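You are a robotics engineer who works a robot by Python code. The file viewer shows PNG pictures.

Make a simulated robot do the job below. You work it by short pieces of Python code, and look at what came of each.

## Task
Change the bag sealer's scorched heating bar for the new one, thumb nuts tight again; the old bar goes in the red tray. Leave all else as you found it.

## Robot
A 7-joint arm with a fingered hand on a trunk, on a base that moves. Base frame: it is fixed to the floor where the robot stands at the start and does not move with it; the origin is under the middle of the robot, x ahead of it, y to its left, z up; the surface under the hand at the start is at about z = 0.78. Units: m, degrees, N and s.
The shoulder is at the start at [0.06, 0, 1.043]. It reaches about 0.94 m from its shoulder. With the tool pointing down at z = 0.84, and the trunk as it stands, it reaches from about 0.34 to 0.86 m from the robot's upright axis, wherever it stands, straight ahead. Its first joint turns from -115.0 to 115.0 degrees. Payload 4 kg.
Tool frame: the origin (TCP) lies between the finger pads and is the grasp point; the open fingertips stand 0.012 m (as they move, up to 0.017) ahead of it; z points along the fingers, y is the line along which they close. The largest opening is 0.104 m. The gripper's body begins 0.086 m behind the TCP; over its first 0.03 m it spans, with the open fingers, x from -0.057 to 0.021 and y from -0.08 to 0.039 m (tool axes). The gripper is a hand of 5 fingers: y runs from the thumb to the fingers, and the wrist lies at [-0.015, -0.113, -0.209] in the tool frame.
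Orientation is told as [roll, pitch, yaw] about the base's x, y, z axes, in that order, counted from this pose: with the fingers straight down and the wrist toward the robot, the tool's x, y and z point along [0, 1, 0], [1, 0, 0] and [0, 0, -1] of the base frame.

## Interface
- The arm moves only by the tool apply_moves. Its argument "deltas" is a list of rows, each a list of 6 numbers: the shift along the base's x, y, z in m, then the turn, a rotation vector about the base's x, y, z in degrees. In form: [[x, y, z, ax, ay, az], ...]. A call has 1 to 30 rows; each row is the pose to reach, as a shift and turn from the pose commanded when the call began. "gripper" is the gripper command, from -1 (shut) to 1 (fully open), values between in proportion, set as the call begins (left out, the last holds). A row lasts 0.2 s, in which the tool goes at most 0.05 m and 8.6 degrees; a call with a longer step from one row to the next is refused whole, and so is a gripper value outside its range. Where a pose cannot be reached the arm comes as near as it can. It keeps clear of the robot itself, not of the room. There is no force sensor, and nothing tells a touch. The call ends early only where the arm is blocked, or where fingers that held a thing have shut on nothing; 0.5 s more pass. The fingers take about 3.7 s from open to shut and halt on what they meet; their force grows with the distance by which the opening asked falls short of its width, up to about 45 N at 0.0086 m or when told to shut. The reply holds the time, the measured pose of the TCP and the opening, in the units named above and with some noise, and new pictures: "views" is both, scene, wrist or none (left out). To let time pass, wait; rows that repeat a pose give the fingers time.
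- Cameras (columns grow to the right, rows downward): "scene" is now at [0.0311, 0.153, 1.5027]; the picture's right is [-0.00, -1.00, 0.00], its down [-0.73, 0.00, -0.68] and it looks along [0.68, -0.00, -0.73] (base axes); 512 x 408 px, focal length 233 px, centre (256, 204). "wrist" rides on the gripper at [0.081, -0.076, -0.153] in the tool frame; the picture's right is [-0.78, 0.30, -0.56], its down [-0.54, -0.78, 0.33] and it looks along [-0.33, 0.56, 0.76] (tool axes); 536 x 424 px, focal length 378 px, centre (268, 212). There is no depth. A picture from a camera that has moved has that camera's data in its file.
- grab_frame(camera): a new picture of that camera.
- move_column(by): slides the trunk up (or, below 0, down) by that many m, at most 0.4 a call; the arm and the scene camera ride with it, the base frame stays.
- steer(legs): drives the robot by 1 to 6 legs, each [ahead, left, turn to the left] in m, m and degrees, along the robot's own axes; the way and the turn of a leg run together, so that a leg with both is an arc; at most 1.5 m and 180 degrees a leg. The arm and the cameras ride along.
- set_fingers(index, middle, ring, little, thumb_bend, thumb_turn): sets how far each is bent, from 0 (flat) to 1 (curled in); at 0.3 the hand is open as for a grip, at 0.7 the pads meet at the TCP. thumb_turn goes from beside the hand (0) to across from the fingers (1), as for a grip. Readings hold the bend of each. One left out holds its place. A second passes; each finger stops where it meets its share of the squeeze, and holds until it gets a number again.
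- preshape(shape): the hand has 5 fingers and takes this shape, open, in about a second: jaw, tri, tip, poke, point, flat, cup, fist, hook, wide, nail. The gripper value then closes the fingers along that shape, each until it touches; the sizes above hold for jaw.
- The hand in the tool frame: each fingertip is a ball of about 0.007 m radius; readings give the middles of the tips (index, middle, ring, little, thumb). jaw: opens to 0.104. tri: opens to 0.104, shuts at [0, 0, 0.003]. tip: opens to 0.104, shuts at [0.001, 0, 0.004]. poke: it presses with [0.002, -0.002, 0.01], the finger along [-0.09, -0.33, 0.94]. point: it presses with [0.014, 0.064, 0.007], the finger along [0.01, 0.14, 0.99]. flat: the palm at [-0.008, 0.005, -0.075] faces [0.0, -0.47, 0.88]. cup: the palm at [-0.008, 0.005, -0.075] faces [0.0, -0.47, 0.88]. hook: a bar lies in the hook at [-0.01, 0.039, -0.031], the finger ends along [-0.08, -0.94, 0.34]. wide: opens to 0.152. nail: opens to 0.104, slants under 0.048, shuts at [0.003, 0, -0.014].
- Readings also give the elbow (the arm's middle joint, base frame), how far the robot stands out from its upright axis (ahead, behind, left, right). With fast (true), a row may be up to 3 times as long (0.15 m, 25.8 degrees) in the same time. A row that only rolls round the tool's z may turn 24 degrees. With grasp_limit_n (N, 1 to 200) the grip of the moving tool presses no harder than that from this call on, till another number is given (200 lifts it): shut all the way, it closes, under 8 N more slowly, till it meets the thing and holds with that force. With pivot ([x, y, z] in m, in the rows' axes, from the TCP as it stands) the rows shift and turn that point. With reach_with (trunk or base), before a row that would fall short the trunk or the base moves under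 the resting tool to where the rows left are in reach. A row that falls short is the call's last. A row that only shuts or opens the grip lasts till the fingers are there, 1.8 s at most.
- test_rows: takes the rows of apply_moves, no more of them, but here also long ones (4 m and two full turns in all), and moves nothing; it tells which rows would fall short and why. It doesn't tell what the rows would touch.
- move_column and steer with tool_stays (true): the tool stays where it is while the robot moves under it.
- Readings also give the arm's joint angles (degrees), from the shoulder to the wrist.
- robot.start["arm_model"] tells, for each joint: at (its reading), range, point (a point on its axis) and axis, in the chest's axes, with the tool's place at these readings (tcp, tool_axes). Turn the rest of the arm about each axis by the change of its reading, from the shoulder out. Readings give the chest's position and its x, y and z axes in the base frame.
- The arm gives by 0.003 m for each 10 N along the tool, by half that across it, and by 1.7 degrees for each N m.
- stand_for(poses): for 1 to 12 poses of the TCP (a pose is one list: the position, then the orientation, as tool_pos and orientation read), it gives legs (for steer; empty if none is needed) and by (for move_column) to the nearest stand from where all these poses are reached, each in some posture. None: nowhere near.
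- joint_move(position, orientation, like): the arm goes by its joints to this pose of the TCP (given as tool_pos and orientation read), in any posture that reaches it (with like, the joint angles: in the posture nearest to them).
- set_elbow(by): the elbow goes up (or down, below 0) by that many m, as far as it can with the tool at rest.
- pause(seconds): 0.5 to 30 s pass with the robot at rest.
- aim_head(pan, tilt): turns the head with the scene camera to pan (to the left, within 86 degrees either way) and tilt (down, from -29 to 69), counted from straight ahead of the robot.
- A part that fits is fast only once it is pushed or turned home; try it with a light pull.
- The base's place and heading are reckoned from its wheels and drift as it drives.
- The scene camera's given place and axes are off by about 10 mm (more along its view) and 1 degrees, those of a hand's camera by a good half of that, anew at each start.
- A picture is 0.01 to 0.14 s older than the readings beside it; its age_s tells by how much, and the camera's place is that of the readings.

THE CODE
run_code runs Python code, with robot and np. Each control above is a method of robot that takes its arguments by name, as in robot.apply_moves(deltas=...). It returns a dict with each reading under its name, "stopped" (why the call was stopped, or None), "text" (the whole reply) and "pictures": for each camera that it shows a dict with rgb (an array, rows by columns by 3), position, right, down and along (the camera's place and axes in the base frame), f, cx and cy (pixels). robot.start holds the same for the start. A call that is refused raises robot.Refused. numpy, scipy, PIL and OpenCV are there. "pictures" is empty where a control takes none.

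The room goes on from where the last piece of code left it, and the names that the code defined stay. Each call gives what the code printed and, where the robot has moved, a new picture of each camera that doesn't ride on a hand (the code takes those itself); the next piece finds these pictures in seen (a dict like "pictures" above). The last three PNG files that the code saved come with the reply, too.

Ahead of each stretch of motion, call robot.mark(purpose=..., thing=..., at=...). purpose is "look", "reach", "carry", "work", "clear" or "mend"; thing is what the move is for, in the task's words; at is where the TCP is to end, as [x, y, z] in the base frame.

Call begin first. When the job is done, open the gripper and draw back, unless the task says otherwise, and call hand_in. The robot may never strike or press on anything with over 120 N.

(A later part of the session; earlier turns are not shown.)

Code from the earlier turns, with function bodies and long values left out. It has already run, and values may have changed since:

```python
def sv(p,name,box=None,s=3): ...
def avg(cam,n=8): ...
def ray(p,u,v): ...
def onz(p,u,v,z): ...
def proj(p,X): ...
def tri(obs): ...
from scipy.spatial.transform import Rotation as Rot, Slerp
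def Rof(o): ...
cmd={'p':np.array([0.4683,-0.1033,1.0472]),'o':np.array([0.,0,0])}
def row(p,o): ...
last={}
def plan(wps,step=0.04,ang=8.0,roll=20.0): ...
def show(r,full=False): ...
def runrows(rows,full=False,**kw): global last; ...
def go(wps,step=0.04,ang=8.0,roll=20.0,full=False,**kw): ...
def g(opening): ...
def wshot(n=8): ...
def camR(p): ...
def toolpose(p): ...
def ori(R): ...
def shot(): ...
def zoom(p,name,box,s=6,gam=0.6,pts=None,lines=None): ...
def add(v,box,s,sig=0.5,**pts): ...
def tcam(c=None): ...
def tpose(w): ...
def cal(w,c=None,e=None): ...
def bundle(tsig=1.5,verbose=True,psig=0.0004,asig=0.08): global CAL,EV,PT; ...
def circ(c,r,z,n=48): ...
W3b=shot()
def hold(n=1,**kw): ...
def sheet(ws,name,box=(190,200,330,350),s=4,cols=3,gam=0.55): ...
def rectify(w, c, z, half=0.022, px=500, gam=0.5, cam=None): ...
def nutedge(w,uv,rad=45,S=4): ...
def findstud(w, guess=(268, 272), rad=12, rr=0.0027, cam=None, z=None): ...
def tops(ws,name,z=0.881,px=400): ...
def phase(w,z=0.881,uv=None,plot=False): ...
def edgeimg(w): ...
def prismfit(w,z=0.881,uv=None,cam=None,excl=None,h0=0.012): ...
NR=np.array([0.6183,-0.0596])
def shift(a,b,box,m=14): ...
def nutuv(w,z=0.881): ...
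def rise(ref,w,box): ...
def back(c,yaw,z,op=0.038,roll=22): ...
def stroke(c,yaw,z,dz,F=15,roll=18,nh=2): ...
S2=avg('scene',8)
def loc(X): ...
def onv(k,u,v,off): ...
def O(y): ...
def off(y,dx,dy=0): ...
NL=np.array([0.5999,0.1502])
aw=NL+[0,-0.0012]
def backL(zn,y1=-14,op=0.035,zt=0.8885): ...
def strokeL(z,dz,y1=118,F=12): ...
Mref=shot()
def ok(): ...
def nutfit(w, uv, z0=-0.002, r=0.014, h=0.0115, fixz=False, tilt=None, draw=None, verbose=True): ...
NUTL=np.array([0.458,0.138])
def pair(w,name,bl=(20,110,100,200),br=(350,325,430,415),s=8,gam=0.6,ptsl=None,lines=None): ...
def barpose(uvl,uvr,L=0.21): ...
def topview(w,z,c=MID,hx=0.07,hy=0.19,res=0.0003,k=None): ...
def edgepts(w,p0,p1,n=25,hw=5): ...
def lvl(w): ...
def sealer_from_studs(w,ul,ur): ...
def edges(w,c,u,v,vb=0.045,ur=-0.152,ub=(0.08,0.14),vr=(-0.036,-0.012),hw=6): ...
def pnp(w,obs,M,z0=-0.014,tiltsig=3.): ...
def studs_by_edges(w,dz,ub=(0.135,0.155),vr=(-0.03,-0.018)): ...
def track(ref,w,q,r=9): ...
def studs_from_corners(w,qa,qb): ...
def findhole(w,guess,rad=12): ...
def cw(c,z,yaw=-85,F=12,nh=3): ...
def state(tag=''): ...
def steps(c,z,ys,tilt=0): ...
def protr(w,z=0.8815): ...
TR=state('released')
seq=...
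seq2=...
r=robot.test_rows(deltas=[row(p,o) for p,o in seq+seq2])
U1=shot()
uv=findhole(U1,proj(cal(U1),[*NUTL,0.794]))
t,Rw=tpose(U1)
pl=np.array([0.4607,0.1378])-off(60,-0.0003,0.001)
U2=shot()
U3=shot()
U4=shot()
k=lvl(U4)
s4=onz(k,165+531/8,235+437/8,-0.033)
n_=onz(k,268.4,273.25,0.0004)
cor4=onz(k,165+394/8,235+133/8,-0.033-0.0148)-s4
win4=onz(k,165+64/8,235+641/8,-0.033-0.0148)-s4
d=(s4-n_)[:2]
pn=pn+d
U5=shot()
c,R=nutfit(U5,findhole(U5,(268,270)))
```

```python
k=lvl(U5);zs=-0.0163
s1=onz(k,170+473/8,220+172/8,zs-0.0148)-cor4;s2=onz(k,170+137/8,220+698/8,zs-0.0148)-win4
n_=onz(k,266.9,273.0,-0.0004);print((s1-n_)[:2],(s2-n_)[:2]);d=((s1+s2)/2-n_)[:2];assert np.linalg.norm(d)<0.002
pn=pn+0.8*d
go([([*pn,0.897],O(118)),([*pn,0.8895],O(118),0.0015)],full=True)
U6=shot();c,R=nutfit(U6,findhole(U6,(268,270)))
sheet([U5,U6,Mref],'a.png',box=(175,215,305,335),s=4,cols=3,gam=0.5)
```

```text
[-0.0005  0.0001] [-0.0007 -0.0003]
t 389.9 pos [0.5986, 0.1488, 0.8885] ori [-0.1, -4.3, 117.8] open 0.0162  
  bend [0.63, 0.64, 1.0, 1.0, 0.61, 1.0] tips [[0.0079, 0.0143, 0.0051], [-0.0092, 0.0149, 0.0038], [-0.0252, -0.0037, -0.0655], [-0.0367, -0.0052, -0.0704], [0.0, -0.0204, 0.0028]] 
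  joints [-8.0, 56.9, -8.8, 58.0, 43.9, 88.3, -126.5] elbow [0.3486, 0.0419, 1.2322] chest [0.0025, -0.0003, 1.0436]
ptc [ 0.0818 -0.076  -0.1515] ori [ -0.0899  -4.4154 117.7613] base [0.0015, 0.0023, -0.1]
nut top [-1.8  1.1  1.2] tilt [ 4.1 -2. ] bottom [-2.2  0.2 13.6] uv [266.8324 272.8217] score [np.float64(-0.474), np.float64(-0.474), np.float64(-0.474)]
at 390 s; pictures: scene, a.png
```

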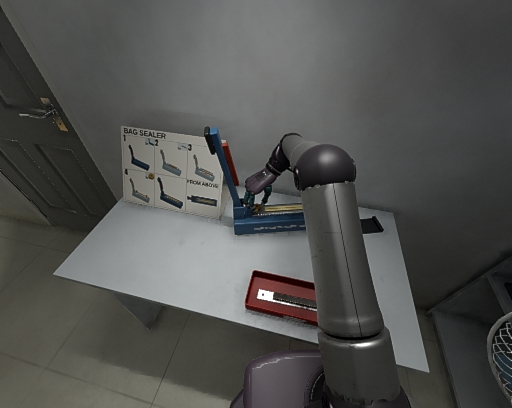

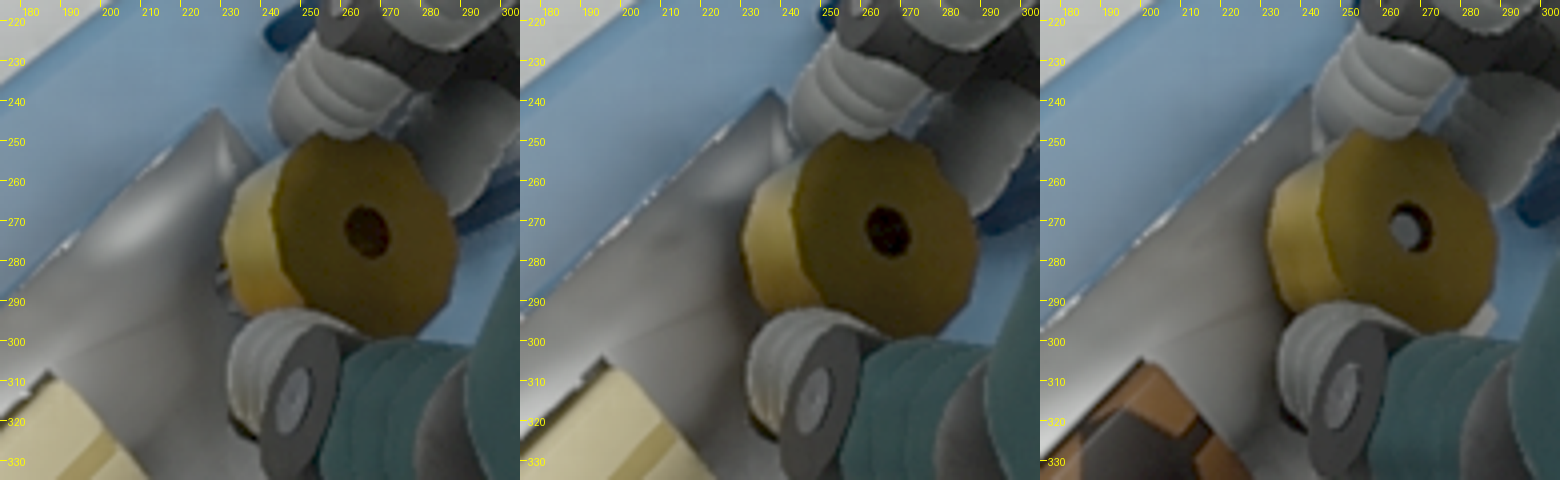

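```python
robot.mark(purpose='work',thing='left thumb nut',at=[*NL,0.8835])
go([([*pn,0.8842],O(118),0.002),([*((pn+NL)/2),0.884],O(60)),([*NL,0.8836],O(-14))],ang=8.4,full=True)
U7=state();Fs=[U7];print(protr(U7));ok()
TI=-5
def backC(zn,y1=127,op=0.034,zt=0.8885):
    y0=cmd['o'][2]
    wps=[([*NL,zt],O(y0+33)),([*aw,zt],O(y0+67)),([*aw,zt],O(y1-8)),([*NL,zn],O(y1))]
    return runrows([(cmd['p'].copy(),cmd['o'].copy())]+plan(wps,ang=8.55),gripper=g(op))
def cwL(z,y1=-14,F=12):
    y0=cmd['o'][2]
    return go([([*NL,z],O(y0)),([*NL,z-0.0004],O(y1))],ang=8.5,gripper=-1,grasp_limit_n=F)
m=1
backC(0.884);show(last,True);U8=shot();S3=avg('scene',8);zoom(S3,'c.png',(215,110,335,230),8)
cwL(0.884);m+=1;Fs+=[U8,state()];ok()
sheet(Fs,'a.png',box=(190,220,310,350),s=4,cols=4,gam=0.5)
```

```text
t 394.1 pos [0.6007, 0.15, 0.8832] ori [0.2, -4.6, -14.0] open 0.0176  
  bend [0.65, 0.64, 1.0, 1.0, 0.6, 1.0] tips [[0.0086, 0.0143, 0.0038], [-0.0092, 0.0149, 0.0038], [-0.0252, -0.0037, -0.0655], [-0.0367, -0.0052, -0.0704], [-0.0002, -0.0194, 0.0021]] 
  joints [-65.9, 53.6, -63.1, 101.5, 61.9, 20.1, -9.2] elbow [0.1782, 0.2566, 1.2514] chest [0.0008, 0.0032, 1.044]
 yaw -14.0 lag -0.06 phase 10.9 [10.9, 9.9, 8.3] tips x [ 8.6 -9.2 -0.2] err [0.1 2.9 0.3]
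(np.float64(-2.81), np.float64(-0.5), np.float64(3.31), np.float64(1.57))
   thumb [-0.0002, -0.0194, 0.0021] err [ 0.8 -0.2 -0.4]
t 398.9 pos [0.6013, 0.1495, 0.8852] ori [0.4, -5.2, 126.7] open 0.0339  
t 398.9 pos [0.6013, 0.1495, 0.8852] ori [0.4, -5.2, 126.7] open 0.0339  
  bend [0.57, 0.59, 0.95, 0.97, 0.56, 1.0] tips [[0.0079, 0.024, 0.0038], [-0.0099, 0.0219, 0.0029], [-0.0241, -0.007, -0.0552], [-0.0367, -0.0091, -0.0619], [-0.0006, -0.025, 0.0035]] 
  joints [-6.4, 61.2, -3.9, 50.1, 37.7, 94.6, -128.8] elbow [0.3627, 0.0351, 1.2119] chest [0.0033, 0.0002, 1.044]
ptc [ 0.0812 -0.0767 -0.1545] ori [  0.3106  -5.3297 126.7687] base [0.0016, 0.0023, -0.1]
t 403.9 pos [0.5995, 0.1492, 0.8825] ori [0.2, -5.0, -14.0] open 0.0188  
 yaw -14.0 lag -0.09 phase 23.4 [23.4, 22.9, 1.3] tips x [ 8.4 -9.1  0.5] err [-1.   0.9 -0.3]
   thumb [0.0005, -0.0191, 0.0029] err [-0.4 -1.  -1.1]
at 404 s; pictures: scene, c.png, a.png
```

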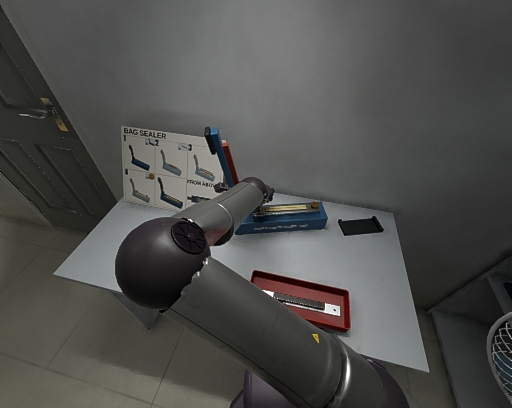

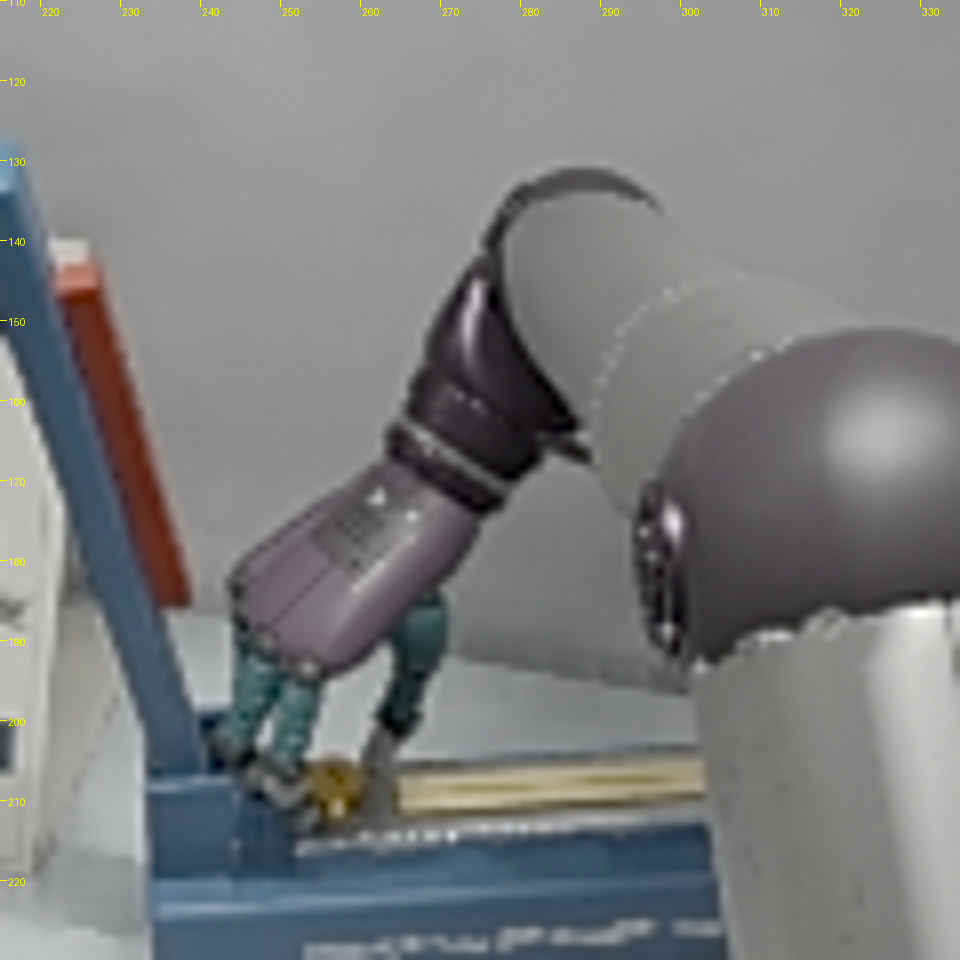

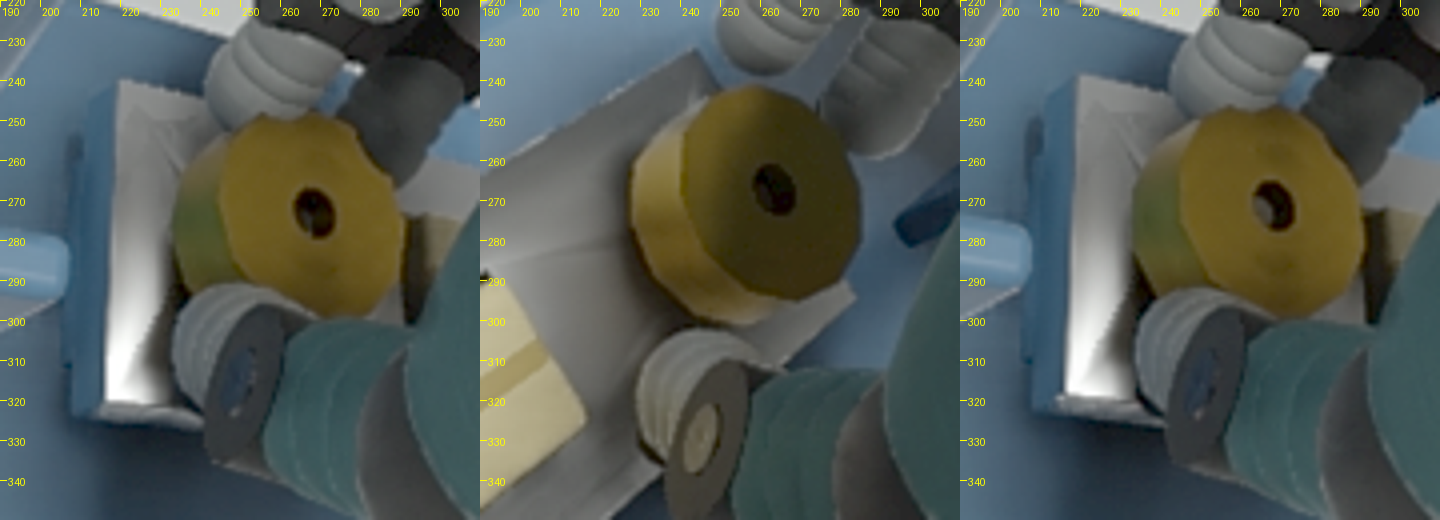

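```python
TI=-5.5;Fs=[]
for i in range(6):
    zz=max(0.8825,0.8843-0.0003*m)
    backC(zz,y1=120,op=0.032);print('   open tips',last['fingertips'][1],last['fingertips'][4])
    cwL(zz);m+=1;Fs.append(state(m));print('   protr',[float(a) for a in protr(Fs[-1])])
    if not ok(): break
sheet(Fs,'a.png',box=(218,228,308,328),s=5,cols=3,gam=0.5)
```

```text
t 408.4 pos [0.5989, 0.1493, 0.8841] ori [0.1, -5.3, 119.9] open 0.0313  
   open tips [-0.0084, 0.0233, 0.0037] [-0.0006, -0.0252, 0.0034]
t 413.0 pos [0.6001, 0.15, 0.8826] ori [-0.2, -5.7, -14.1] open 0.0179  
3 yaw -14.0 lag -0.14 phase 12.5 [12.5, 12.0, 9.4] tips x [ 9.1 -8.7 -1.4] err [-0.9  0.4 -0.1]
   protr [1.14, -0.09, 3.32, 2.23]
   thumb [-0.0014, -0.0189, 0.003] err [ 0.2 -0.2 -0.7]
t 417.6 pos [0.6006, 0.15, 0.8826] ori [0.0, -5.2, 119.9] open 0.0333  
   open tips [-0.0077, 0.023, 0.0038] [0.0001, -0.0234, 0.0032]
t 422.4 pos [0.5995, 0.148, 0.8827] ori [0.2, -5.3, -14.1] open 0.0194  
4 yaw -14.0 lag -0.19 phase 29.0 [29.0, 29.0, 29.0] tips x [ 9.2 -9.   0.2] err [-1.2  0.3  0.9]
   protr [2.58, -1.79, 3.21, 6.81]
   thumb [0.0002, -0.019, 0.0035] err [-0.4 -2.2 -0.3]
t 427.0 pos [0.6001, 0.1498, 0.8835] ori [0.0, -5.5, 120.2] open 0.0325  
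   open tips [-0.0095, 0.0227, 0.0041] [0.0002, -0.024, 0.003]
t 431.8 pos [0.6016, 0.1502, 0.8833] ori [0.0, -5.6, -14.3] open 0.0178  
5 yaw -14.0 lag -0.32 phase 21.2 [21.2, 21.2, 3.9] tips x [ 8.5 -8.7 -1.5] err [-0.9 -0.3  1.1]
   protr [-1.87, 0.15, 3.27, 1.97]
   thumb [-0.0015, -0.0193, 0.0024] err [1.7 0.  0.6]
t 436.5 pos [0.5999, 0.1504, 0.8826] ori [0.0, -5.5, 120.1] open 0.0331  
   open tips [-0.0089, 0.023, 0.0049] [-0.0001, -0.0237, 0.0025]
t 441.4 pos [0.5998, 0.1471, 0.8815] ori [0.2, -5.5, -13.9] open 0.0183  
6 yaw -14.0 lag -0.02 phase 9.1 [9.1, 2.8, 0.7] tips x [ 9.4 -8.5 -0.2] err [-0.  -0.7  1.7]
   protr [-1.66, 0.06, 3.32, 2.14]
   thumb [-0.0002, -0.0189, 0.0027] err [-0.1 -3.1 -0.9]
t 446.0 pos [0.6013, 0.1512, 0.8828] ori [0.2, -5.4, 120.1] open 0.0339  
   open tips [-0.0091, 0.0227, 0.0036] [0.0002, -0.0248, 0.0028]
t 451.0 pos [0.6008, 0.1473, 0.8818] ori [0.0, -5.5, -14.2] open 0.0193  
7 yaw -14.0 lag -0.33 phase 29.3 [29.3, 29.3, 2.6] tips x [ 8.9 -9.3 -1. ] err [-1.7 -1.2 -2.1]
   protr [-1.36, 0.01, 3.25, 2.13]
   thumb [-0.001, -0.0188, 0.0022] err [ 0.9 -2.9 -0.3]
t 455.0 pos [0.5984, 0.1502, 0.8888] ori [0.2, -5.5, 47.4] open 0.0322  
   open tips [-0.0091, 0.0228, 0.004] [-0.0002, -0.0237, 0.003]
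t 460.0 pos [0.6033, 0.1505, 0.8961] ori [1.2, -5.6, -86.6] open 0.0136  
8 yaw -14.0 lag -72.72 phase 5.2 [5.2, 22.2, 9.2] tips x [ 8.9 -9.3  4.7] err [ 3.4  1.7 14.8]
   protr [1.02, -0.75, 3.0, 1.44]
   thumb [0.0047, -0.0121, 0.0008] err [ 3.4  0.3 14. ]
at 460 s; pictures: scene, a.png
```

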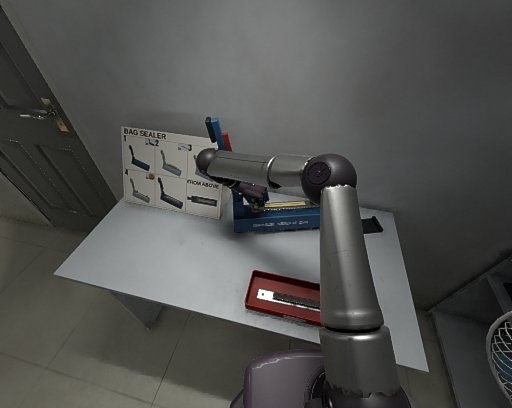

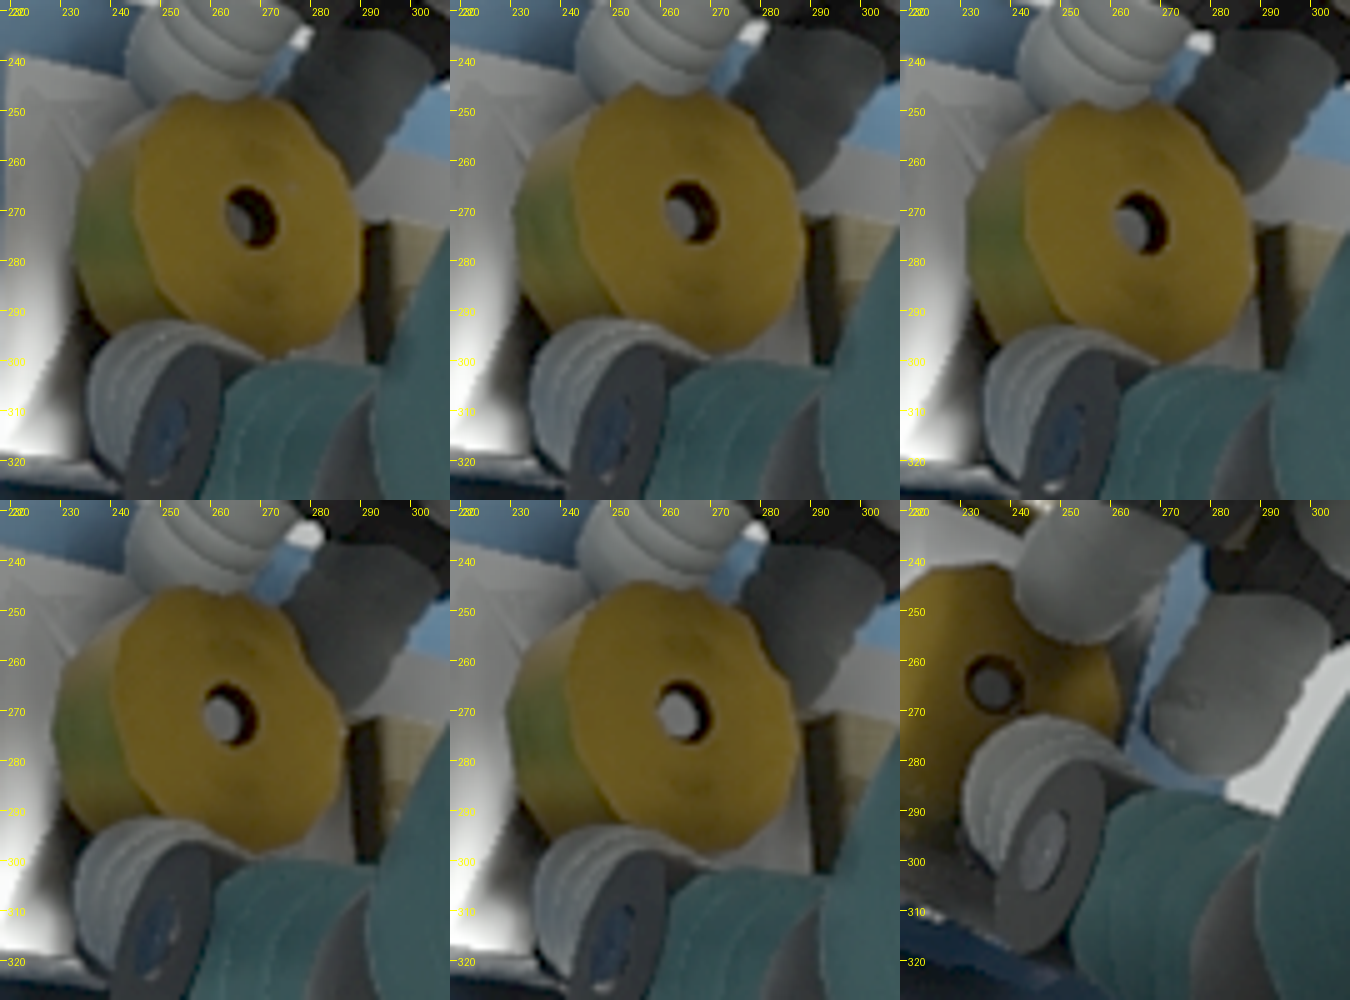

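```python
print(last['text'])
X1=wshot();SX=avg('scene',10)
sv(X1,'a.png',None,2);zoom(SX,'b.png',(185,105,345,245),7);zoom(S2,'c.png',(185,105,345,245),7)
```

```text
time: 460.0
tool_pos: [0.6033, 0.1505, 0.8961]
orientation: [1.2, -5.6, -86.6]
opening: 0.0136
shape: tri
bend: [0.65, 0.71, 1.0, 1.0, 0.63, 0.99]
fingertips: [[0.0089, 0.0132, 0.0041], [-0.0093, 0.0064, 0.0001], [-0.0245, -0.006, -0.063], [-0.0368, -0.0073, -0.0678], [0.0047, -0.0121, 0.0008]]
joint angles: [-3.8, 62.9, 51.3, 65.0, 104.7, -103.9, -40.1]
elbow: [0.3753, 0.0225, 1.2012]
joints allow a turn about the tool's z of: [50.0, -130.0]
trunk travel left (down, up): [-0.623, 0.367]
robot x, y, heading: [0.0015, 0.0023, -0.1]
stands out: [0.635, 0.276, 0.349, 0.276]
chest position: [0.0005, 0.0009, 1.0436]
chest axes: [[1.0, 0.0001, -0.0003], [-0.0001, 1.0, -0.0006], [0.0003, 0.0006, 1.0]]
head pan, tilt: [0.0, 46.9]
at 460 s; pictures: a.png, b.png, c.png
```

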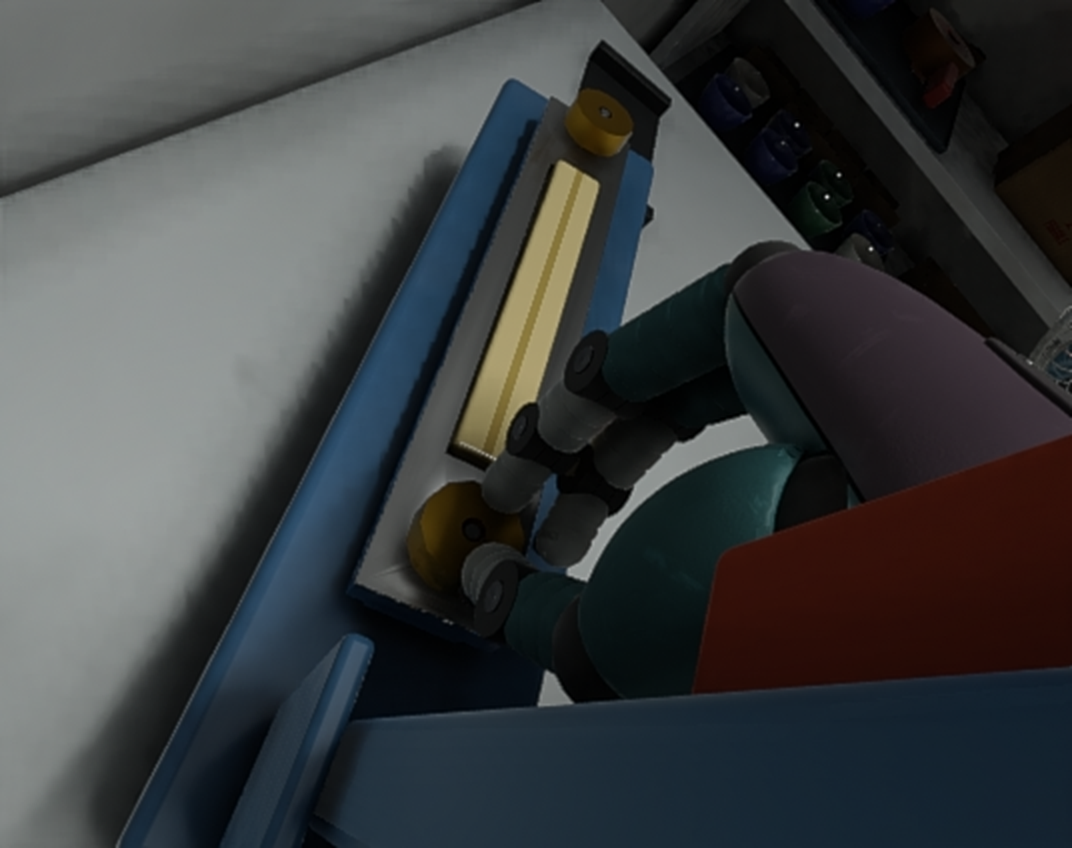

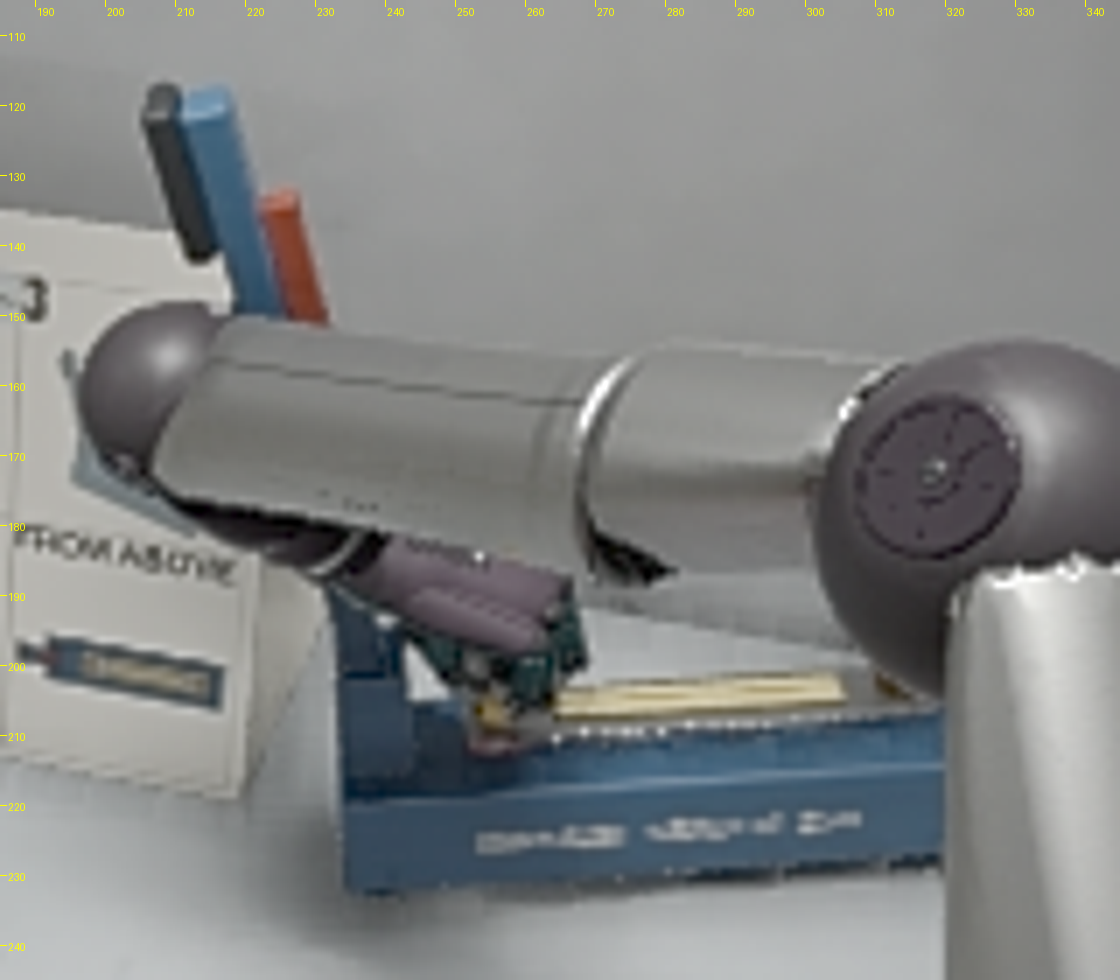

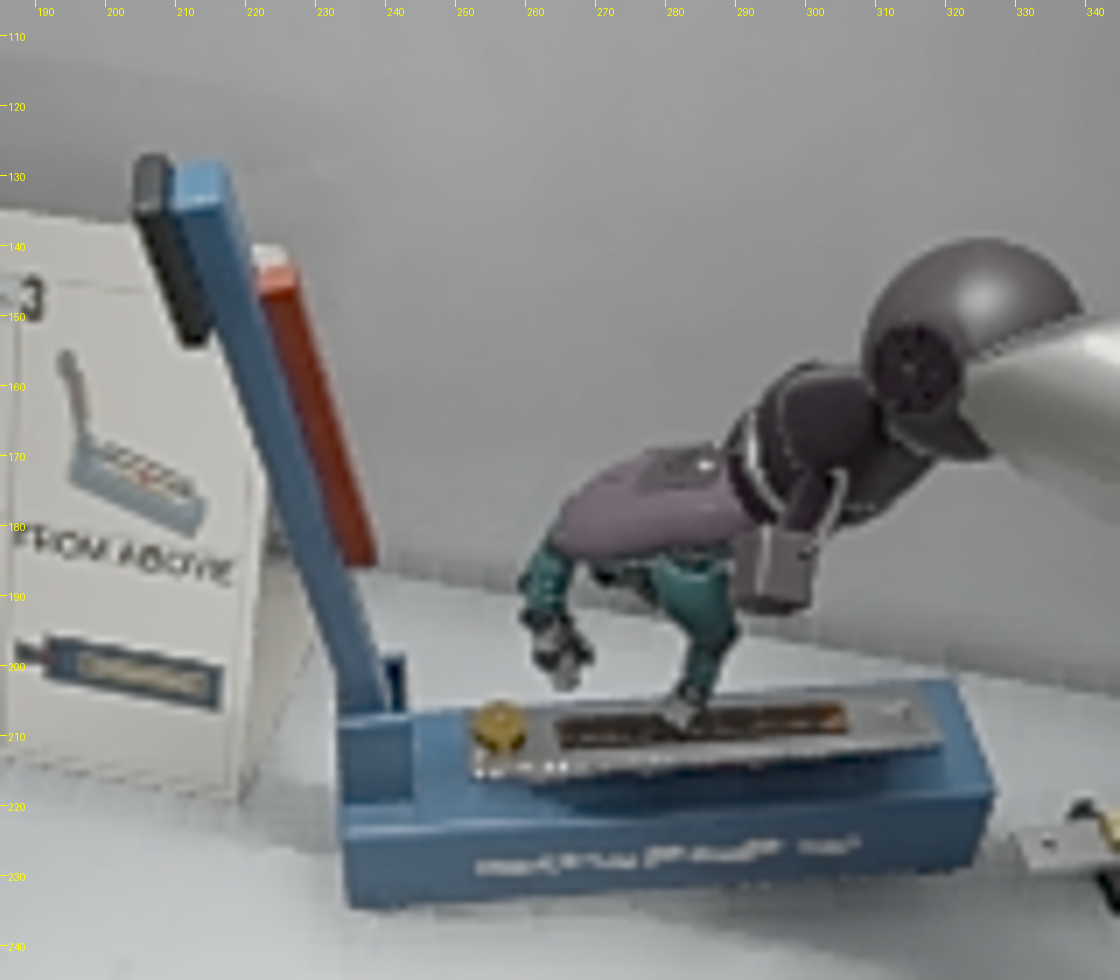

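```python
def runrows(rows,full=False,**kw):
    global last
    for i in range(0,len(rows),30):
        ch=rows[i:i+30];D=[row(p,o) for p,o in ch]
        t=robot.test_rows(deltas=D)['text']
        if not t.startswith('every'): raise RuntimeError('would fall short: '+t[:400])
        r=robot.apply_moves(deltas=D,**kw); last=r
        ep=np.linalg.norm(np.array(r['tool_pos'])-ch[-1][0]);ea=np.degrees(Rot.from_matrix(Rof(r['orientation'])@Rof(ch[-1][1]).T).magnitude())
        if r['stopped'] or ep>0.012 or ea>3:
            print(r['text']); cmd['p']=np.array(r['tool_pos']);cmd['o']=np.array(r['orientation']); raise RuntimeError('stopped or short')
        cmd['p']=np.array(ch[-1][0],float);cmd['o']=np.array(ch[-1][1],float)
    show(r,full); return r
cmd['p']=np.array([0.5995,0.1495,0.8882]);cmd['o']=np.array([0.,-5.5,-86.6])
robot.mark(purpose='mend',thing='bag sealer',at=[0.5995,0.151,0.895])
go([([0.5995,0.1505,0.894],O(-80)),([0.5995,0.151,0.8955],O(-56))],ang=2.5,gripper=g(0.016),full=True)
X2=wshot();SX=avg('scene',10)
sv(X2,'a.png',None,2);zoom(SX,'b.png',(185,105,345,245),7)
```

```text
t 463.7 pos [0.5988, 0.1503, 0.8946] ori [-0.2, -5.5, -55.6] open 0.0154  
  bend [0.64, 0.64, 0.95, 0.96, 0.65, 1.0] tips [[0.0085, 0.0146, 0.0036], [-0.0086, 0.0147, 0.0044], [-0.0248, -0.0065, -0.0541], [-0.0359, -0.0074, -0.0621], [-0.0003, -0.0156, 0.0037]] 
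  joints [4.1, 55.4, 54.4, 84.5, 94.5, -86.9, -55.5] elbow [0.3448, -0.0208, 1.2449] chest [0.0016, 0.0011, 1.043]
at 464 s; pictures: scene, a.png, b.png
```

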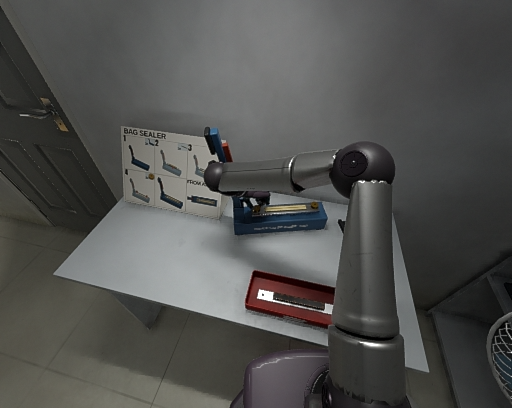

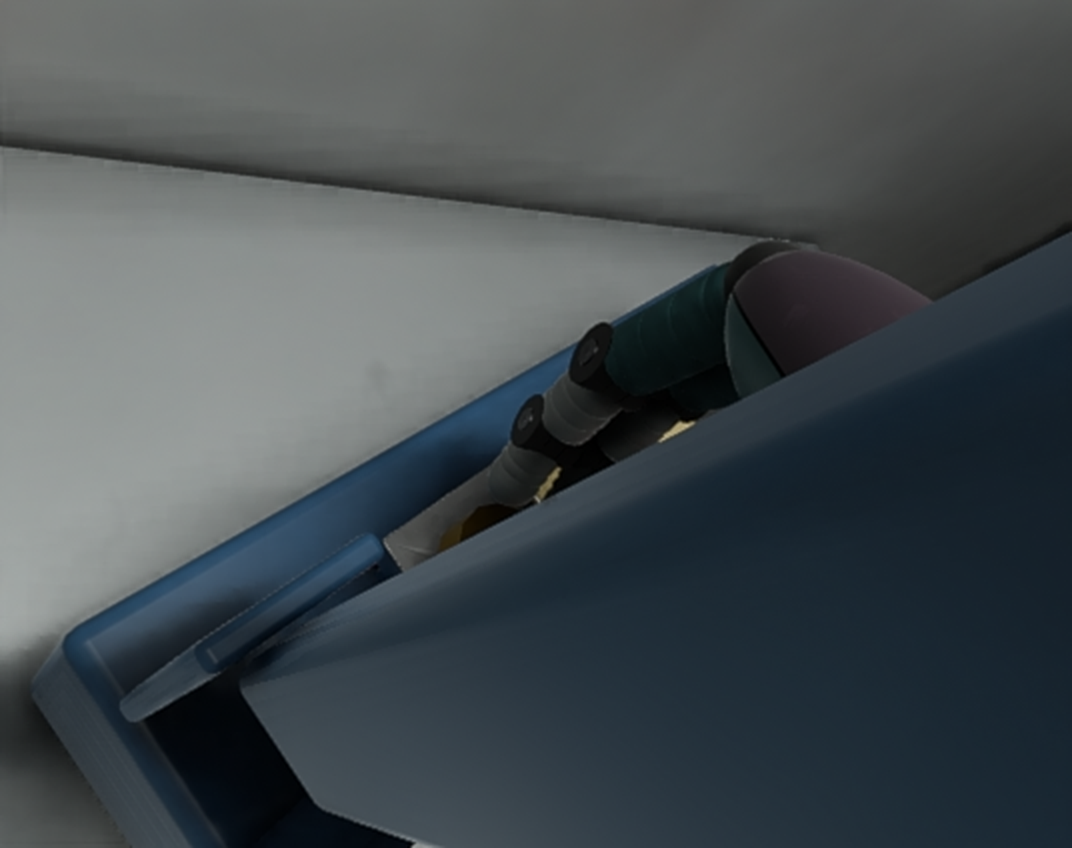

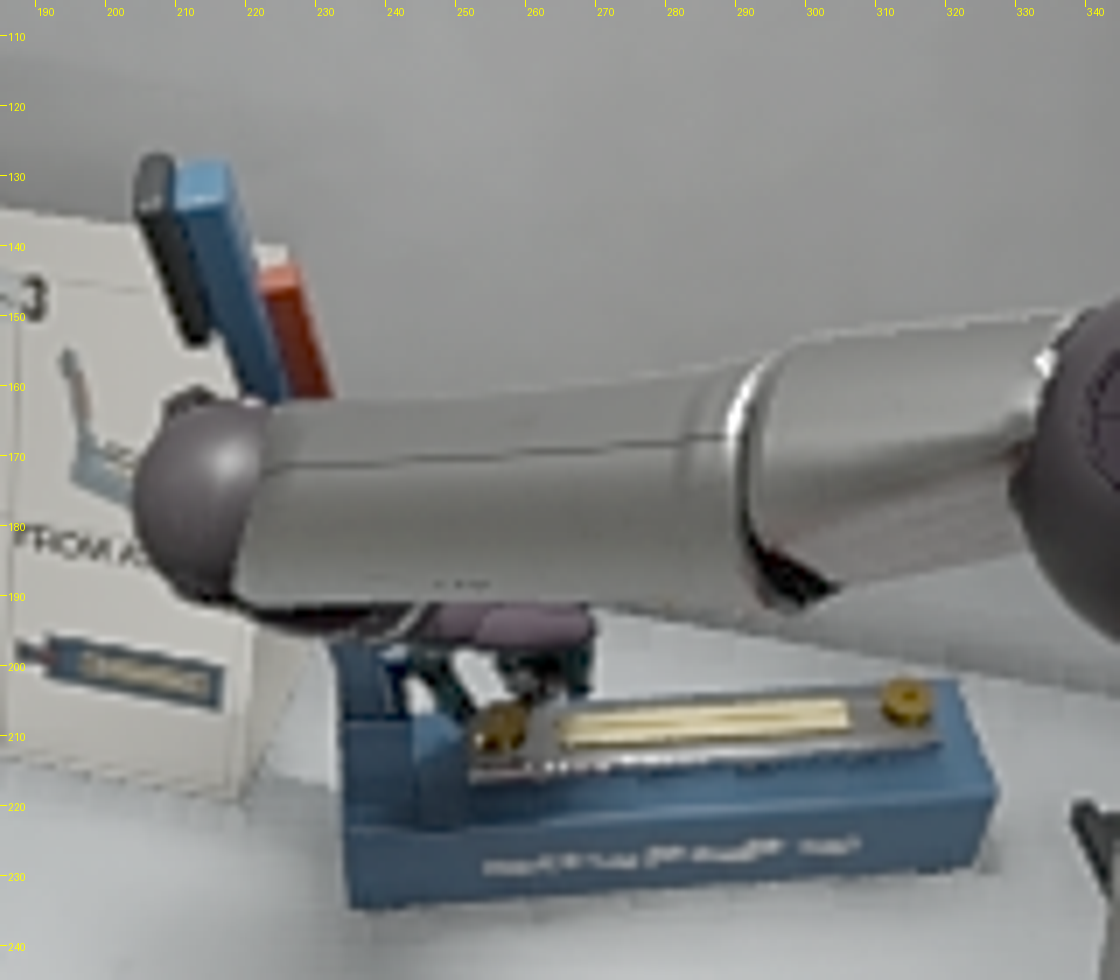

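```python
go([([0.599,0.155,0.895],O(-52)),([0.599,0.155,0.895],O(-38))],ang=2.5)
X3=wshot();SX=avg('scene',8);print(shift(S2,SX,(200,122,232,156),6))
sv(X3,'a.png',None,1.2)
assert np.abs(shift(S2,SX,(200,122,232,156),6)[0]).max()<1.5
go([([0.599,0.155,0.895],O(-24)),([0.5995,0.151,0.898],O(-5))],ang=4,full=True,gripper=g(0.034))
X4=shot();SX=avg('scene',8);print(shift(S2,SX,(200,122,232,156),6))
sv(X4,'b.png',None,2);zoom(SX,'c.png',(185,105,345,245),6)
```

```text
t 465.7 pos [0.5991, 0.1557, 0.8955] ori [-0.1, -5.5, -37.9] open 0.0154  
(array([0.25, 0.  ]), 0.9929330348968506)
t 467.9 pos [0.5994, 0.1505, 0.8986] ori [-0.1, -5.7, -4.8] open 0.0324  
  bend [0.57, 0.57, 0.95, 0.96, 0.58, 1.0] tips [[0.0089, 0.0242, 0.0041], [-0.0082, 0.0243, 0.0042], [-0.0248, -0.0065, -0.0541], [-0.0359, -0.0074, -0.0621], [-0.0005, -0.0256, 0.003]] 
  joints [24.2, 49.0, 61.7, 103.6, 78.2, -50.2, -86.6] elbow [0.3016, -0.1064, 1.2731] chest [0.0003, 0.0007, 1.0419]
ptc [ 0.0829 -0.076  -0.1525] ori [-0.0094 -5.8422 -4.8881] base [0.0015, 0.0023, -0.1]
(array([ 0. , -0.5]), 0.9946944117546082)
at 468 s; pictures: scene, a.png, b.png, c.png
```

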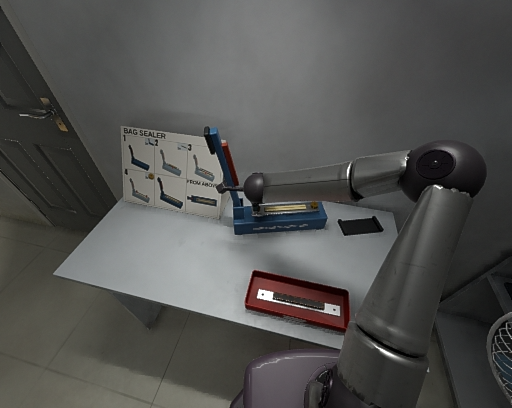

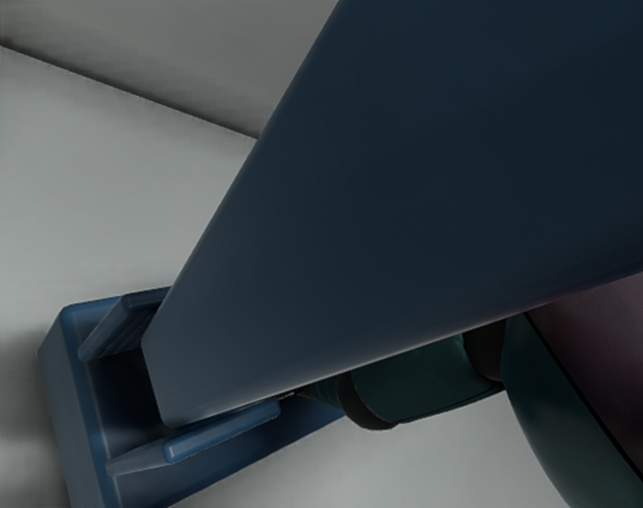

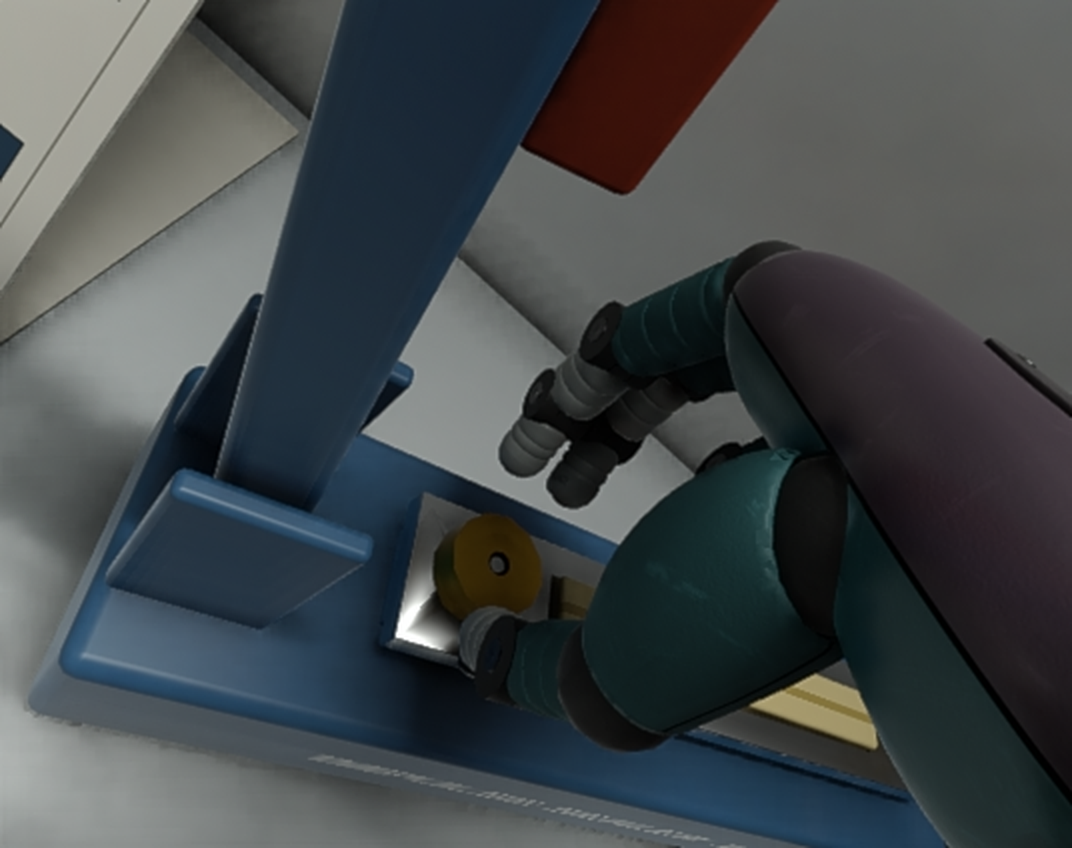

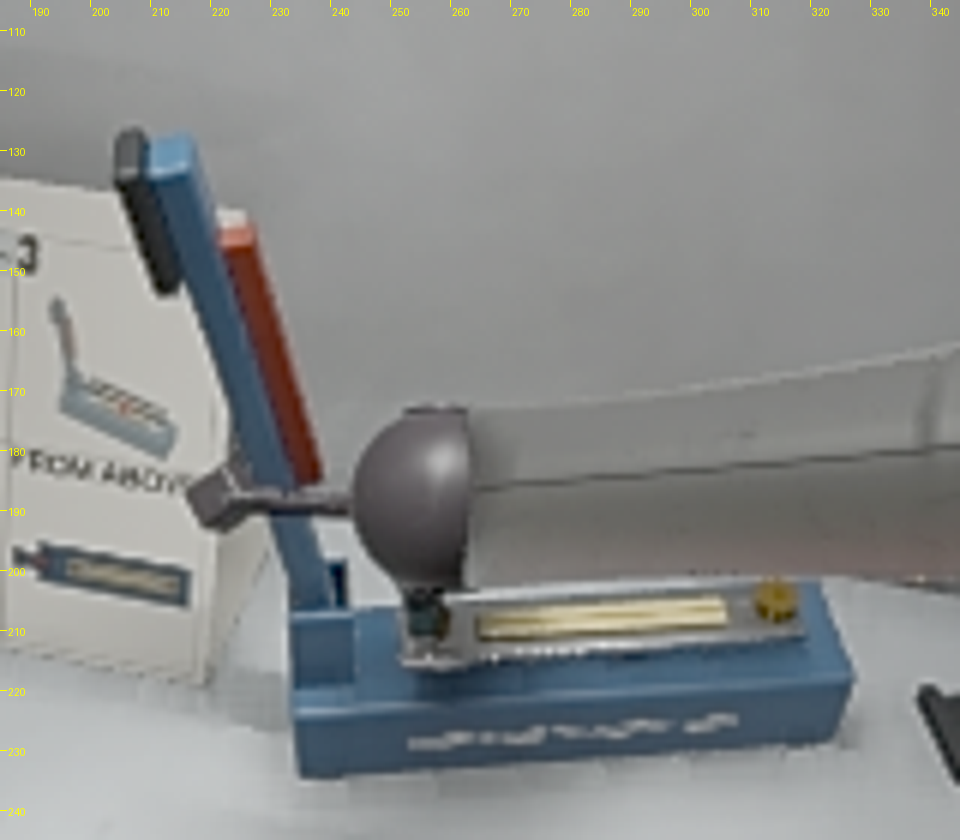

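```python
uv=findstud(X4,guess=(249.5,281.5),rad=4,z=0.883);f,_=prismfit(X4,z=0.883,uv=uv);t,R=tpose(X4);print(f['c'],f['r'],t,cmd['p'])
def tst(wps,**kw): return robot.test_rows(deltas=[row(p,o) for p,o in plan(wps,**kw)])['text'][:420]
print(tst([([*NL,0.8885],O(28)),([*aw,0.8885],O(62)),([*aw,0.8885],O(112)),([*NL,0.8825],O(120))],ang=8.5))
print(tst([([*NL,0.8885],O(28)),([*aw,0.8885],O(55))],ang=8.5))
```

```text
[0.6001 0.1509 0.883 ] 14.06 [0.5996 0.1524 0.8985] [0.5995 0.151  0.898 ]
would fall short: row 7, 8, 9, 10, 11, 12, 13, 14, 15 (row 7: joint 7 at its end (1 is at the shoulder); short by 0.0 m and 6.0 degrees; another posture of the arm reaches the last pose; with reach_with the robot looks for a place from which the rows are in reach)
fingertips at the last pose, as now bent (base frame): [[0.58, 0.167, 0.881], [0.595, 0.175, 0.881], [0.628, 0.152, 0.937], [0.639, 0.156, 0.944], [0.613, 
would fall short: row 8 (row 8: joint 7 at its end (1 is at the shoulder); short by 0.001 m and 8.0 degrees; another posture of the arm reaches the last pose; with reach_with the robot looks for a place from which the rows are in reach)
fingertips at the last pose, as now bent (base frame): [[0.607, 0.174, 0.887], [0.621, 0.164, 0.887], [0.614, 0.125, 0.943], [0.622, 0.117, 0.95], [0.586, 0.129, 0.883]]
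at 468 s; pictures: scene
```

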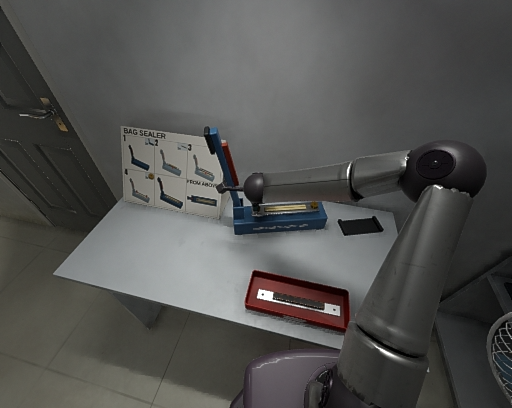

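```python
def tl(seq): return robot.test_rows(deltas=[row(p,o) for p,o in seq])['text'].split('\n')[0][:200]
for hi in (40,45,50,55):
    print(hi,tl([([*NL,0.885],[0,0,hi])]+[([*NL,0.881],[0,0,y]) for y in (hi,-14,hi,-14,hi,-14,hi,-14)]))
for tt in (-9,-12):
    print(tt,tl([([*NL,0.895],[0,tt,10]),([*NL,0.895],[0,tt,60]),([*NL,0.8885],O(112)),([*NL,0.8825],O(120)),([*NL,0.8825],O(50)),([*NL,0.8825],O(-14)),([*NL,0.8885],O(50)),([*NL,0.8825],O(120))]))
```

```text
40 every row is in reach
45 every row is in reach
50 would fall short: row 1, 2, 4, 6, 8 (row 1: joint 7 at its end (1 is at the shoulder); short by 0.001 m and 3.0 degrees; another posture of the arm reaches the last pose; with reach_with the robot loo
55 would fall short: row 1, 2, 4, 6, 8 (row 1: joint 7 at its end (1 is at the shoulder); short by 0.002 m and 8.0 degrees; another posture of the arm reaches the last pose; with reach_with the robot loo
-9 every row is in reach
-12 every row is in reach
at 468 s; pictures: scene
```

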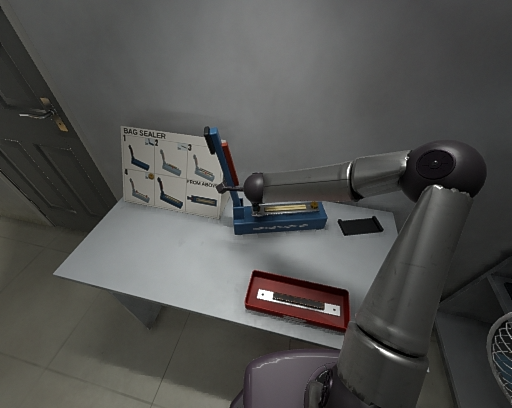

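```python
robot.mark(purpose='work',thing='left thumb nut',at=[*NL,0.882])
NL=np.array([0.6000,0.1500]);aw=NL+[0,-0.0012]
go([([*NL,0.896],[0,-10,10]),([*NL,0.895],[0,-10,60]),([*aw,0.8885],O(112)),([*NL,0.8825],O(120))],ang=8.4,gripper=g(0.032),full=True)
Y1=state('open');print(protr(Y1))
print(tl([([*NL,0.8825],O(50)),([*NL,0.8825],O(-14)),([*NL,0.8885],O(50)),([*NL,0.8825],O(120))]))
sheet([U8,Y1],'a.png',box=(190,220,310,350),s=4,cols=4,gam=0.5)
```

```text
t 472.0 pos [0.6013, 0.1509, 0.8816] ori [-0.1, -5.6, 120.1] open 0.0322  
  bend [0.58, 0.58, 0.95, 0.96, 0.58, 1.0] tips [[0.0092, 0.0229, 0.0034], [-0.0085, 0.024, 0.0035], [-0.0248, -0.0065, -0.0541], [-0.0359, -0.0074, -0.0621], [-0.0005, -0.0243, 0.003]] 
  joints [4.7, 60.3, 18.7, 54.9, 22.6, 84.6, -118.7] elbow [0.365, -0.0258, 1.2193] chest [0.0019, 0.0005, 1.0429]
open yaw 120.0 lag 0.15 phase 0.1 [0.1, 0.1, 28.1] tips x [ 9.2 -8.5 -0.5] err [ 1.5 -0.1 -1.4]
(np.float64(-1.01), np.float64(-0.04), np.float64(3.33), np.float64(2.03))
every row is in reach
at 472 s; pictures: scene, a.png
```

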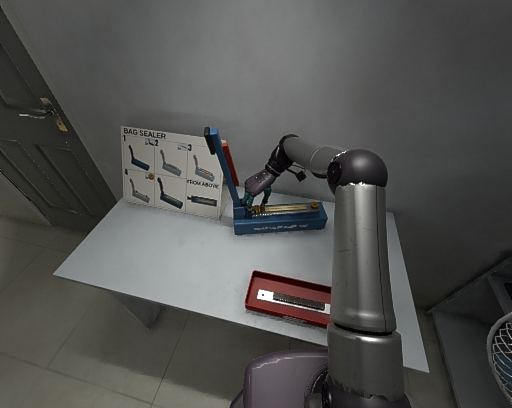

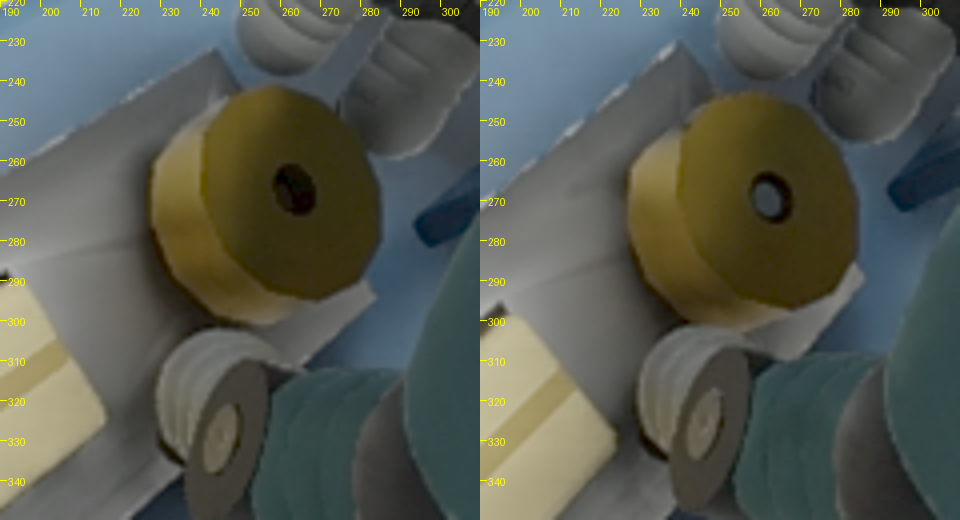

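```python
TI=-5
cwL(0.8823,y1=-12);Fs=[state()];print('   protr',[float(a) for a in protr(Fs[-1])]);print(last['joint angles'])
if ok():
    backC(0.8821,y1=120,op=0.032);cwL(0.8821,y1=-12);Fs.append(state());print('   protr',[float(a) for a in protr(Fs[-1])]);ok();print(last['joint angles'])
sheet(Fs,'a.png',box=(218,228,308,328),s=6,cols=3,gam=0.5)
```

```text
t 476.0 pos [0.5998, 0.1483, 0.8819] ori [0.1, -5.0, -12.1] open 0.0204  
 yaw -12.0 lag -0.22 phase 23.4 [23.4, 15.1, 5.8] tips x [ 9.5 -9.1 -2. ] err [-0.5 -0.7 -0.9]
   protr [-0.78, -0.02, 3.25, 2.16]
[-62.9, 50.1, -58.1, 102.3, 59.3, 16.0, -11.2]
   thumb [-0.002, -0.0195, 0.0021] err [-0.2 -1.7  0. ]
t 480.6 pos [0.6003, 0.1484, 0.882] ori [0.2, -4.8, 120.2] open 0.0327  
t 485.3 pos [0.6001, 0.1495, 0.8813] ori [0.1, -5.0, -12.0] open 0.0198  
 yaw -12.0 lag 0.09 phase 11.6 [11.6, 11.6, 29.3] tips x [ 7.7 -8.4 -1.2] err [-0.9 -0.7  0.1]
   protr [-0.44, 0.03, 3.23, 2.16]
   thumb [-0.0012, -0.0189, 0.0034] err [ 0.1 -0.5 -0.4]
[-62.7, 49.9, -57.8, 102.3, 59.2, 15.9, -11.5]
at 485 s; pictures: scene, a.png
```

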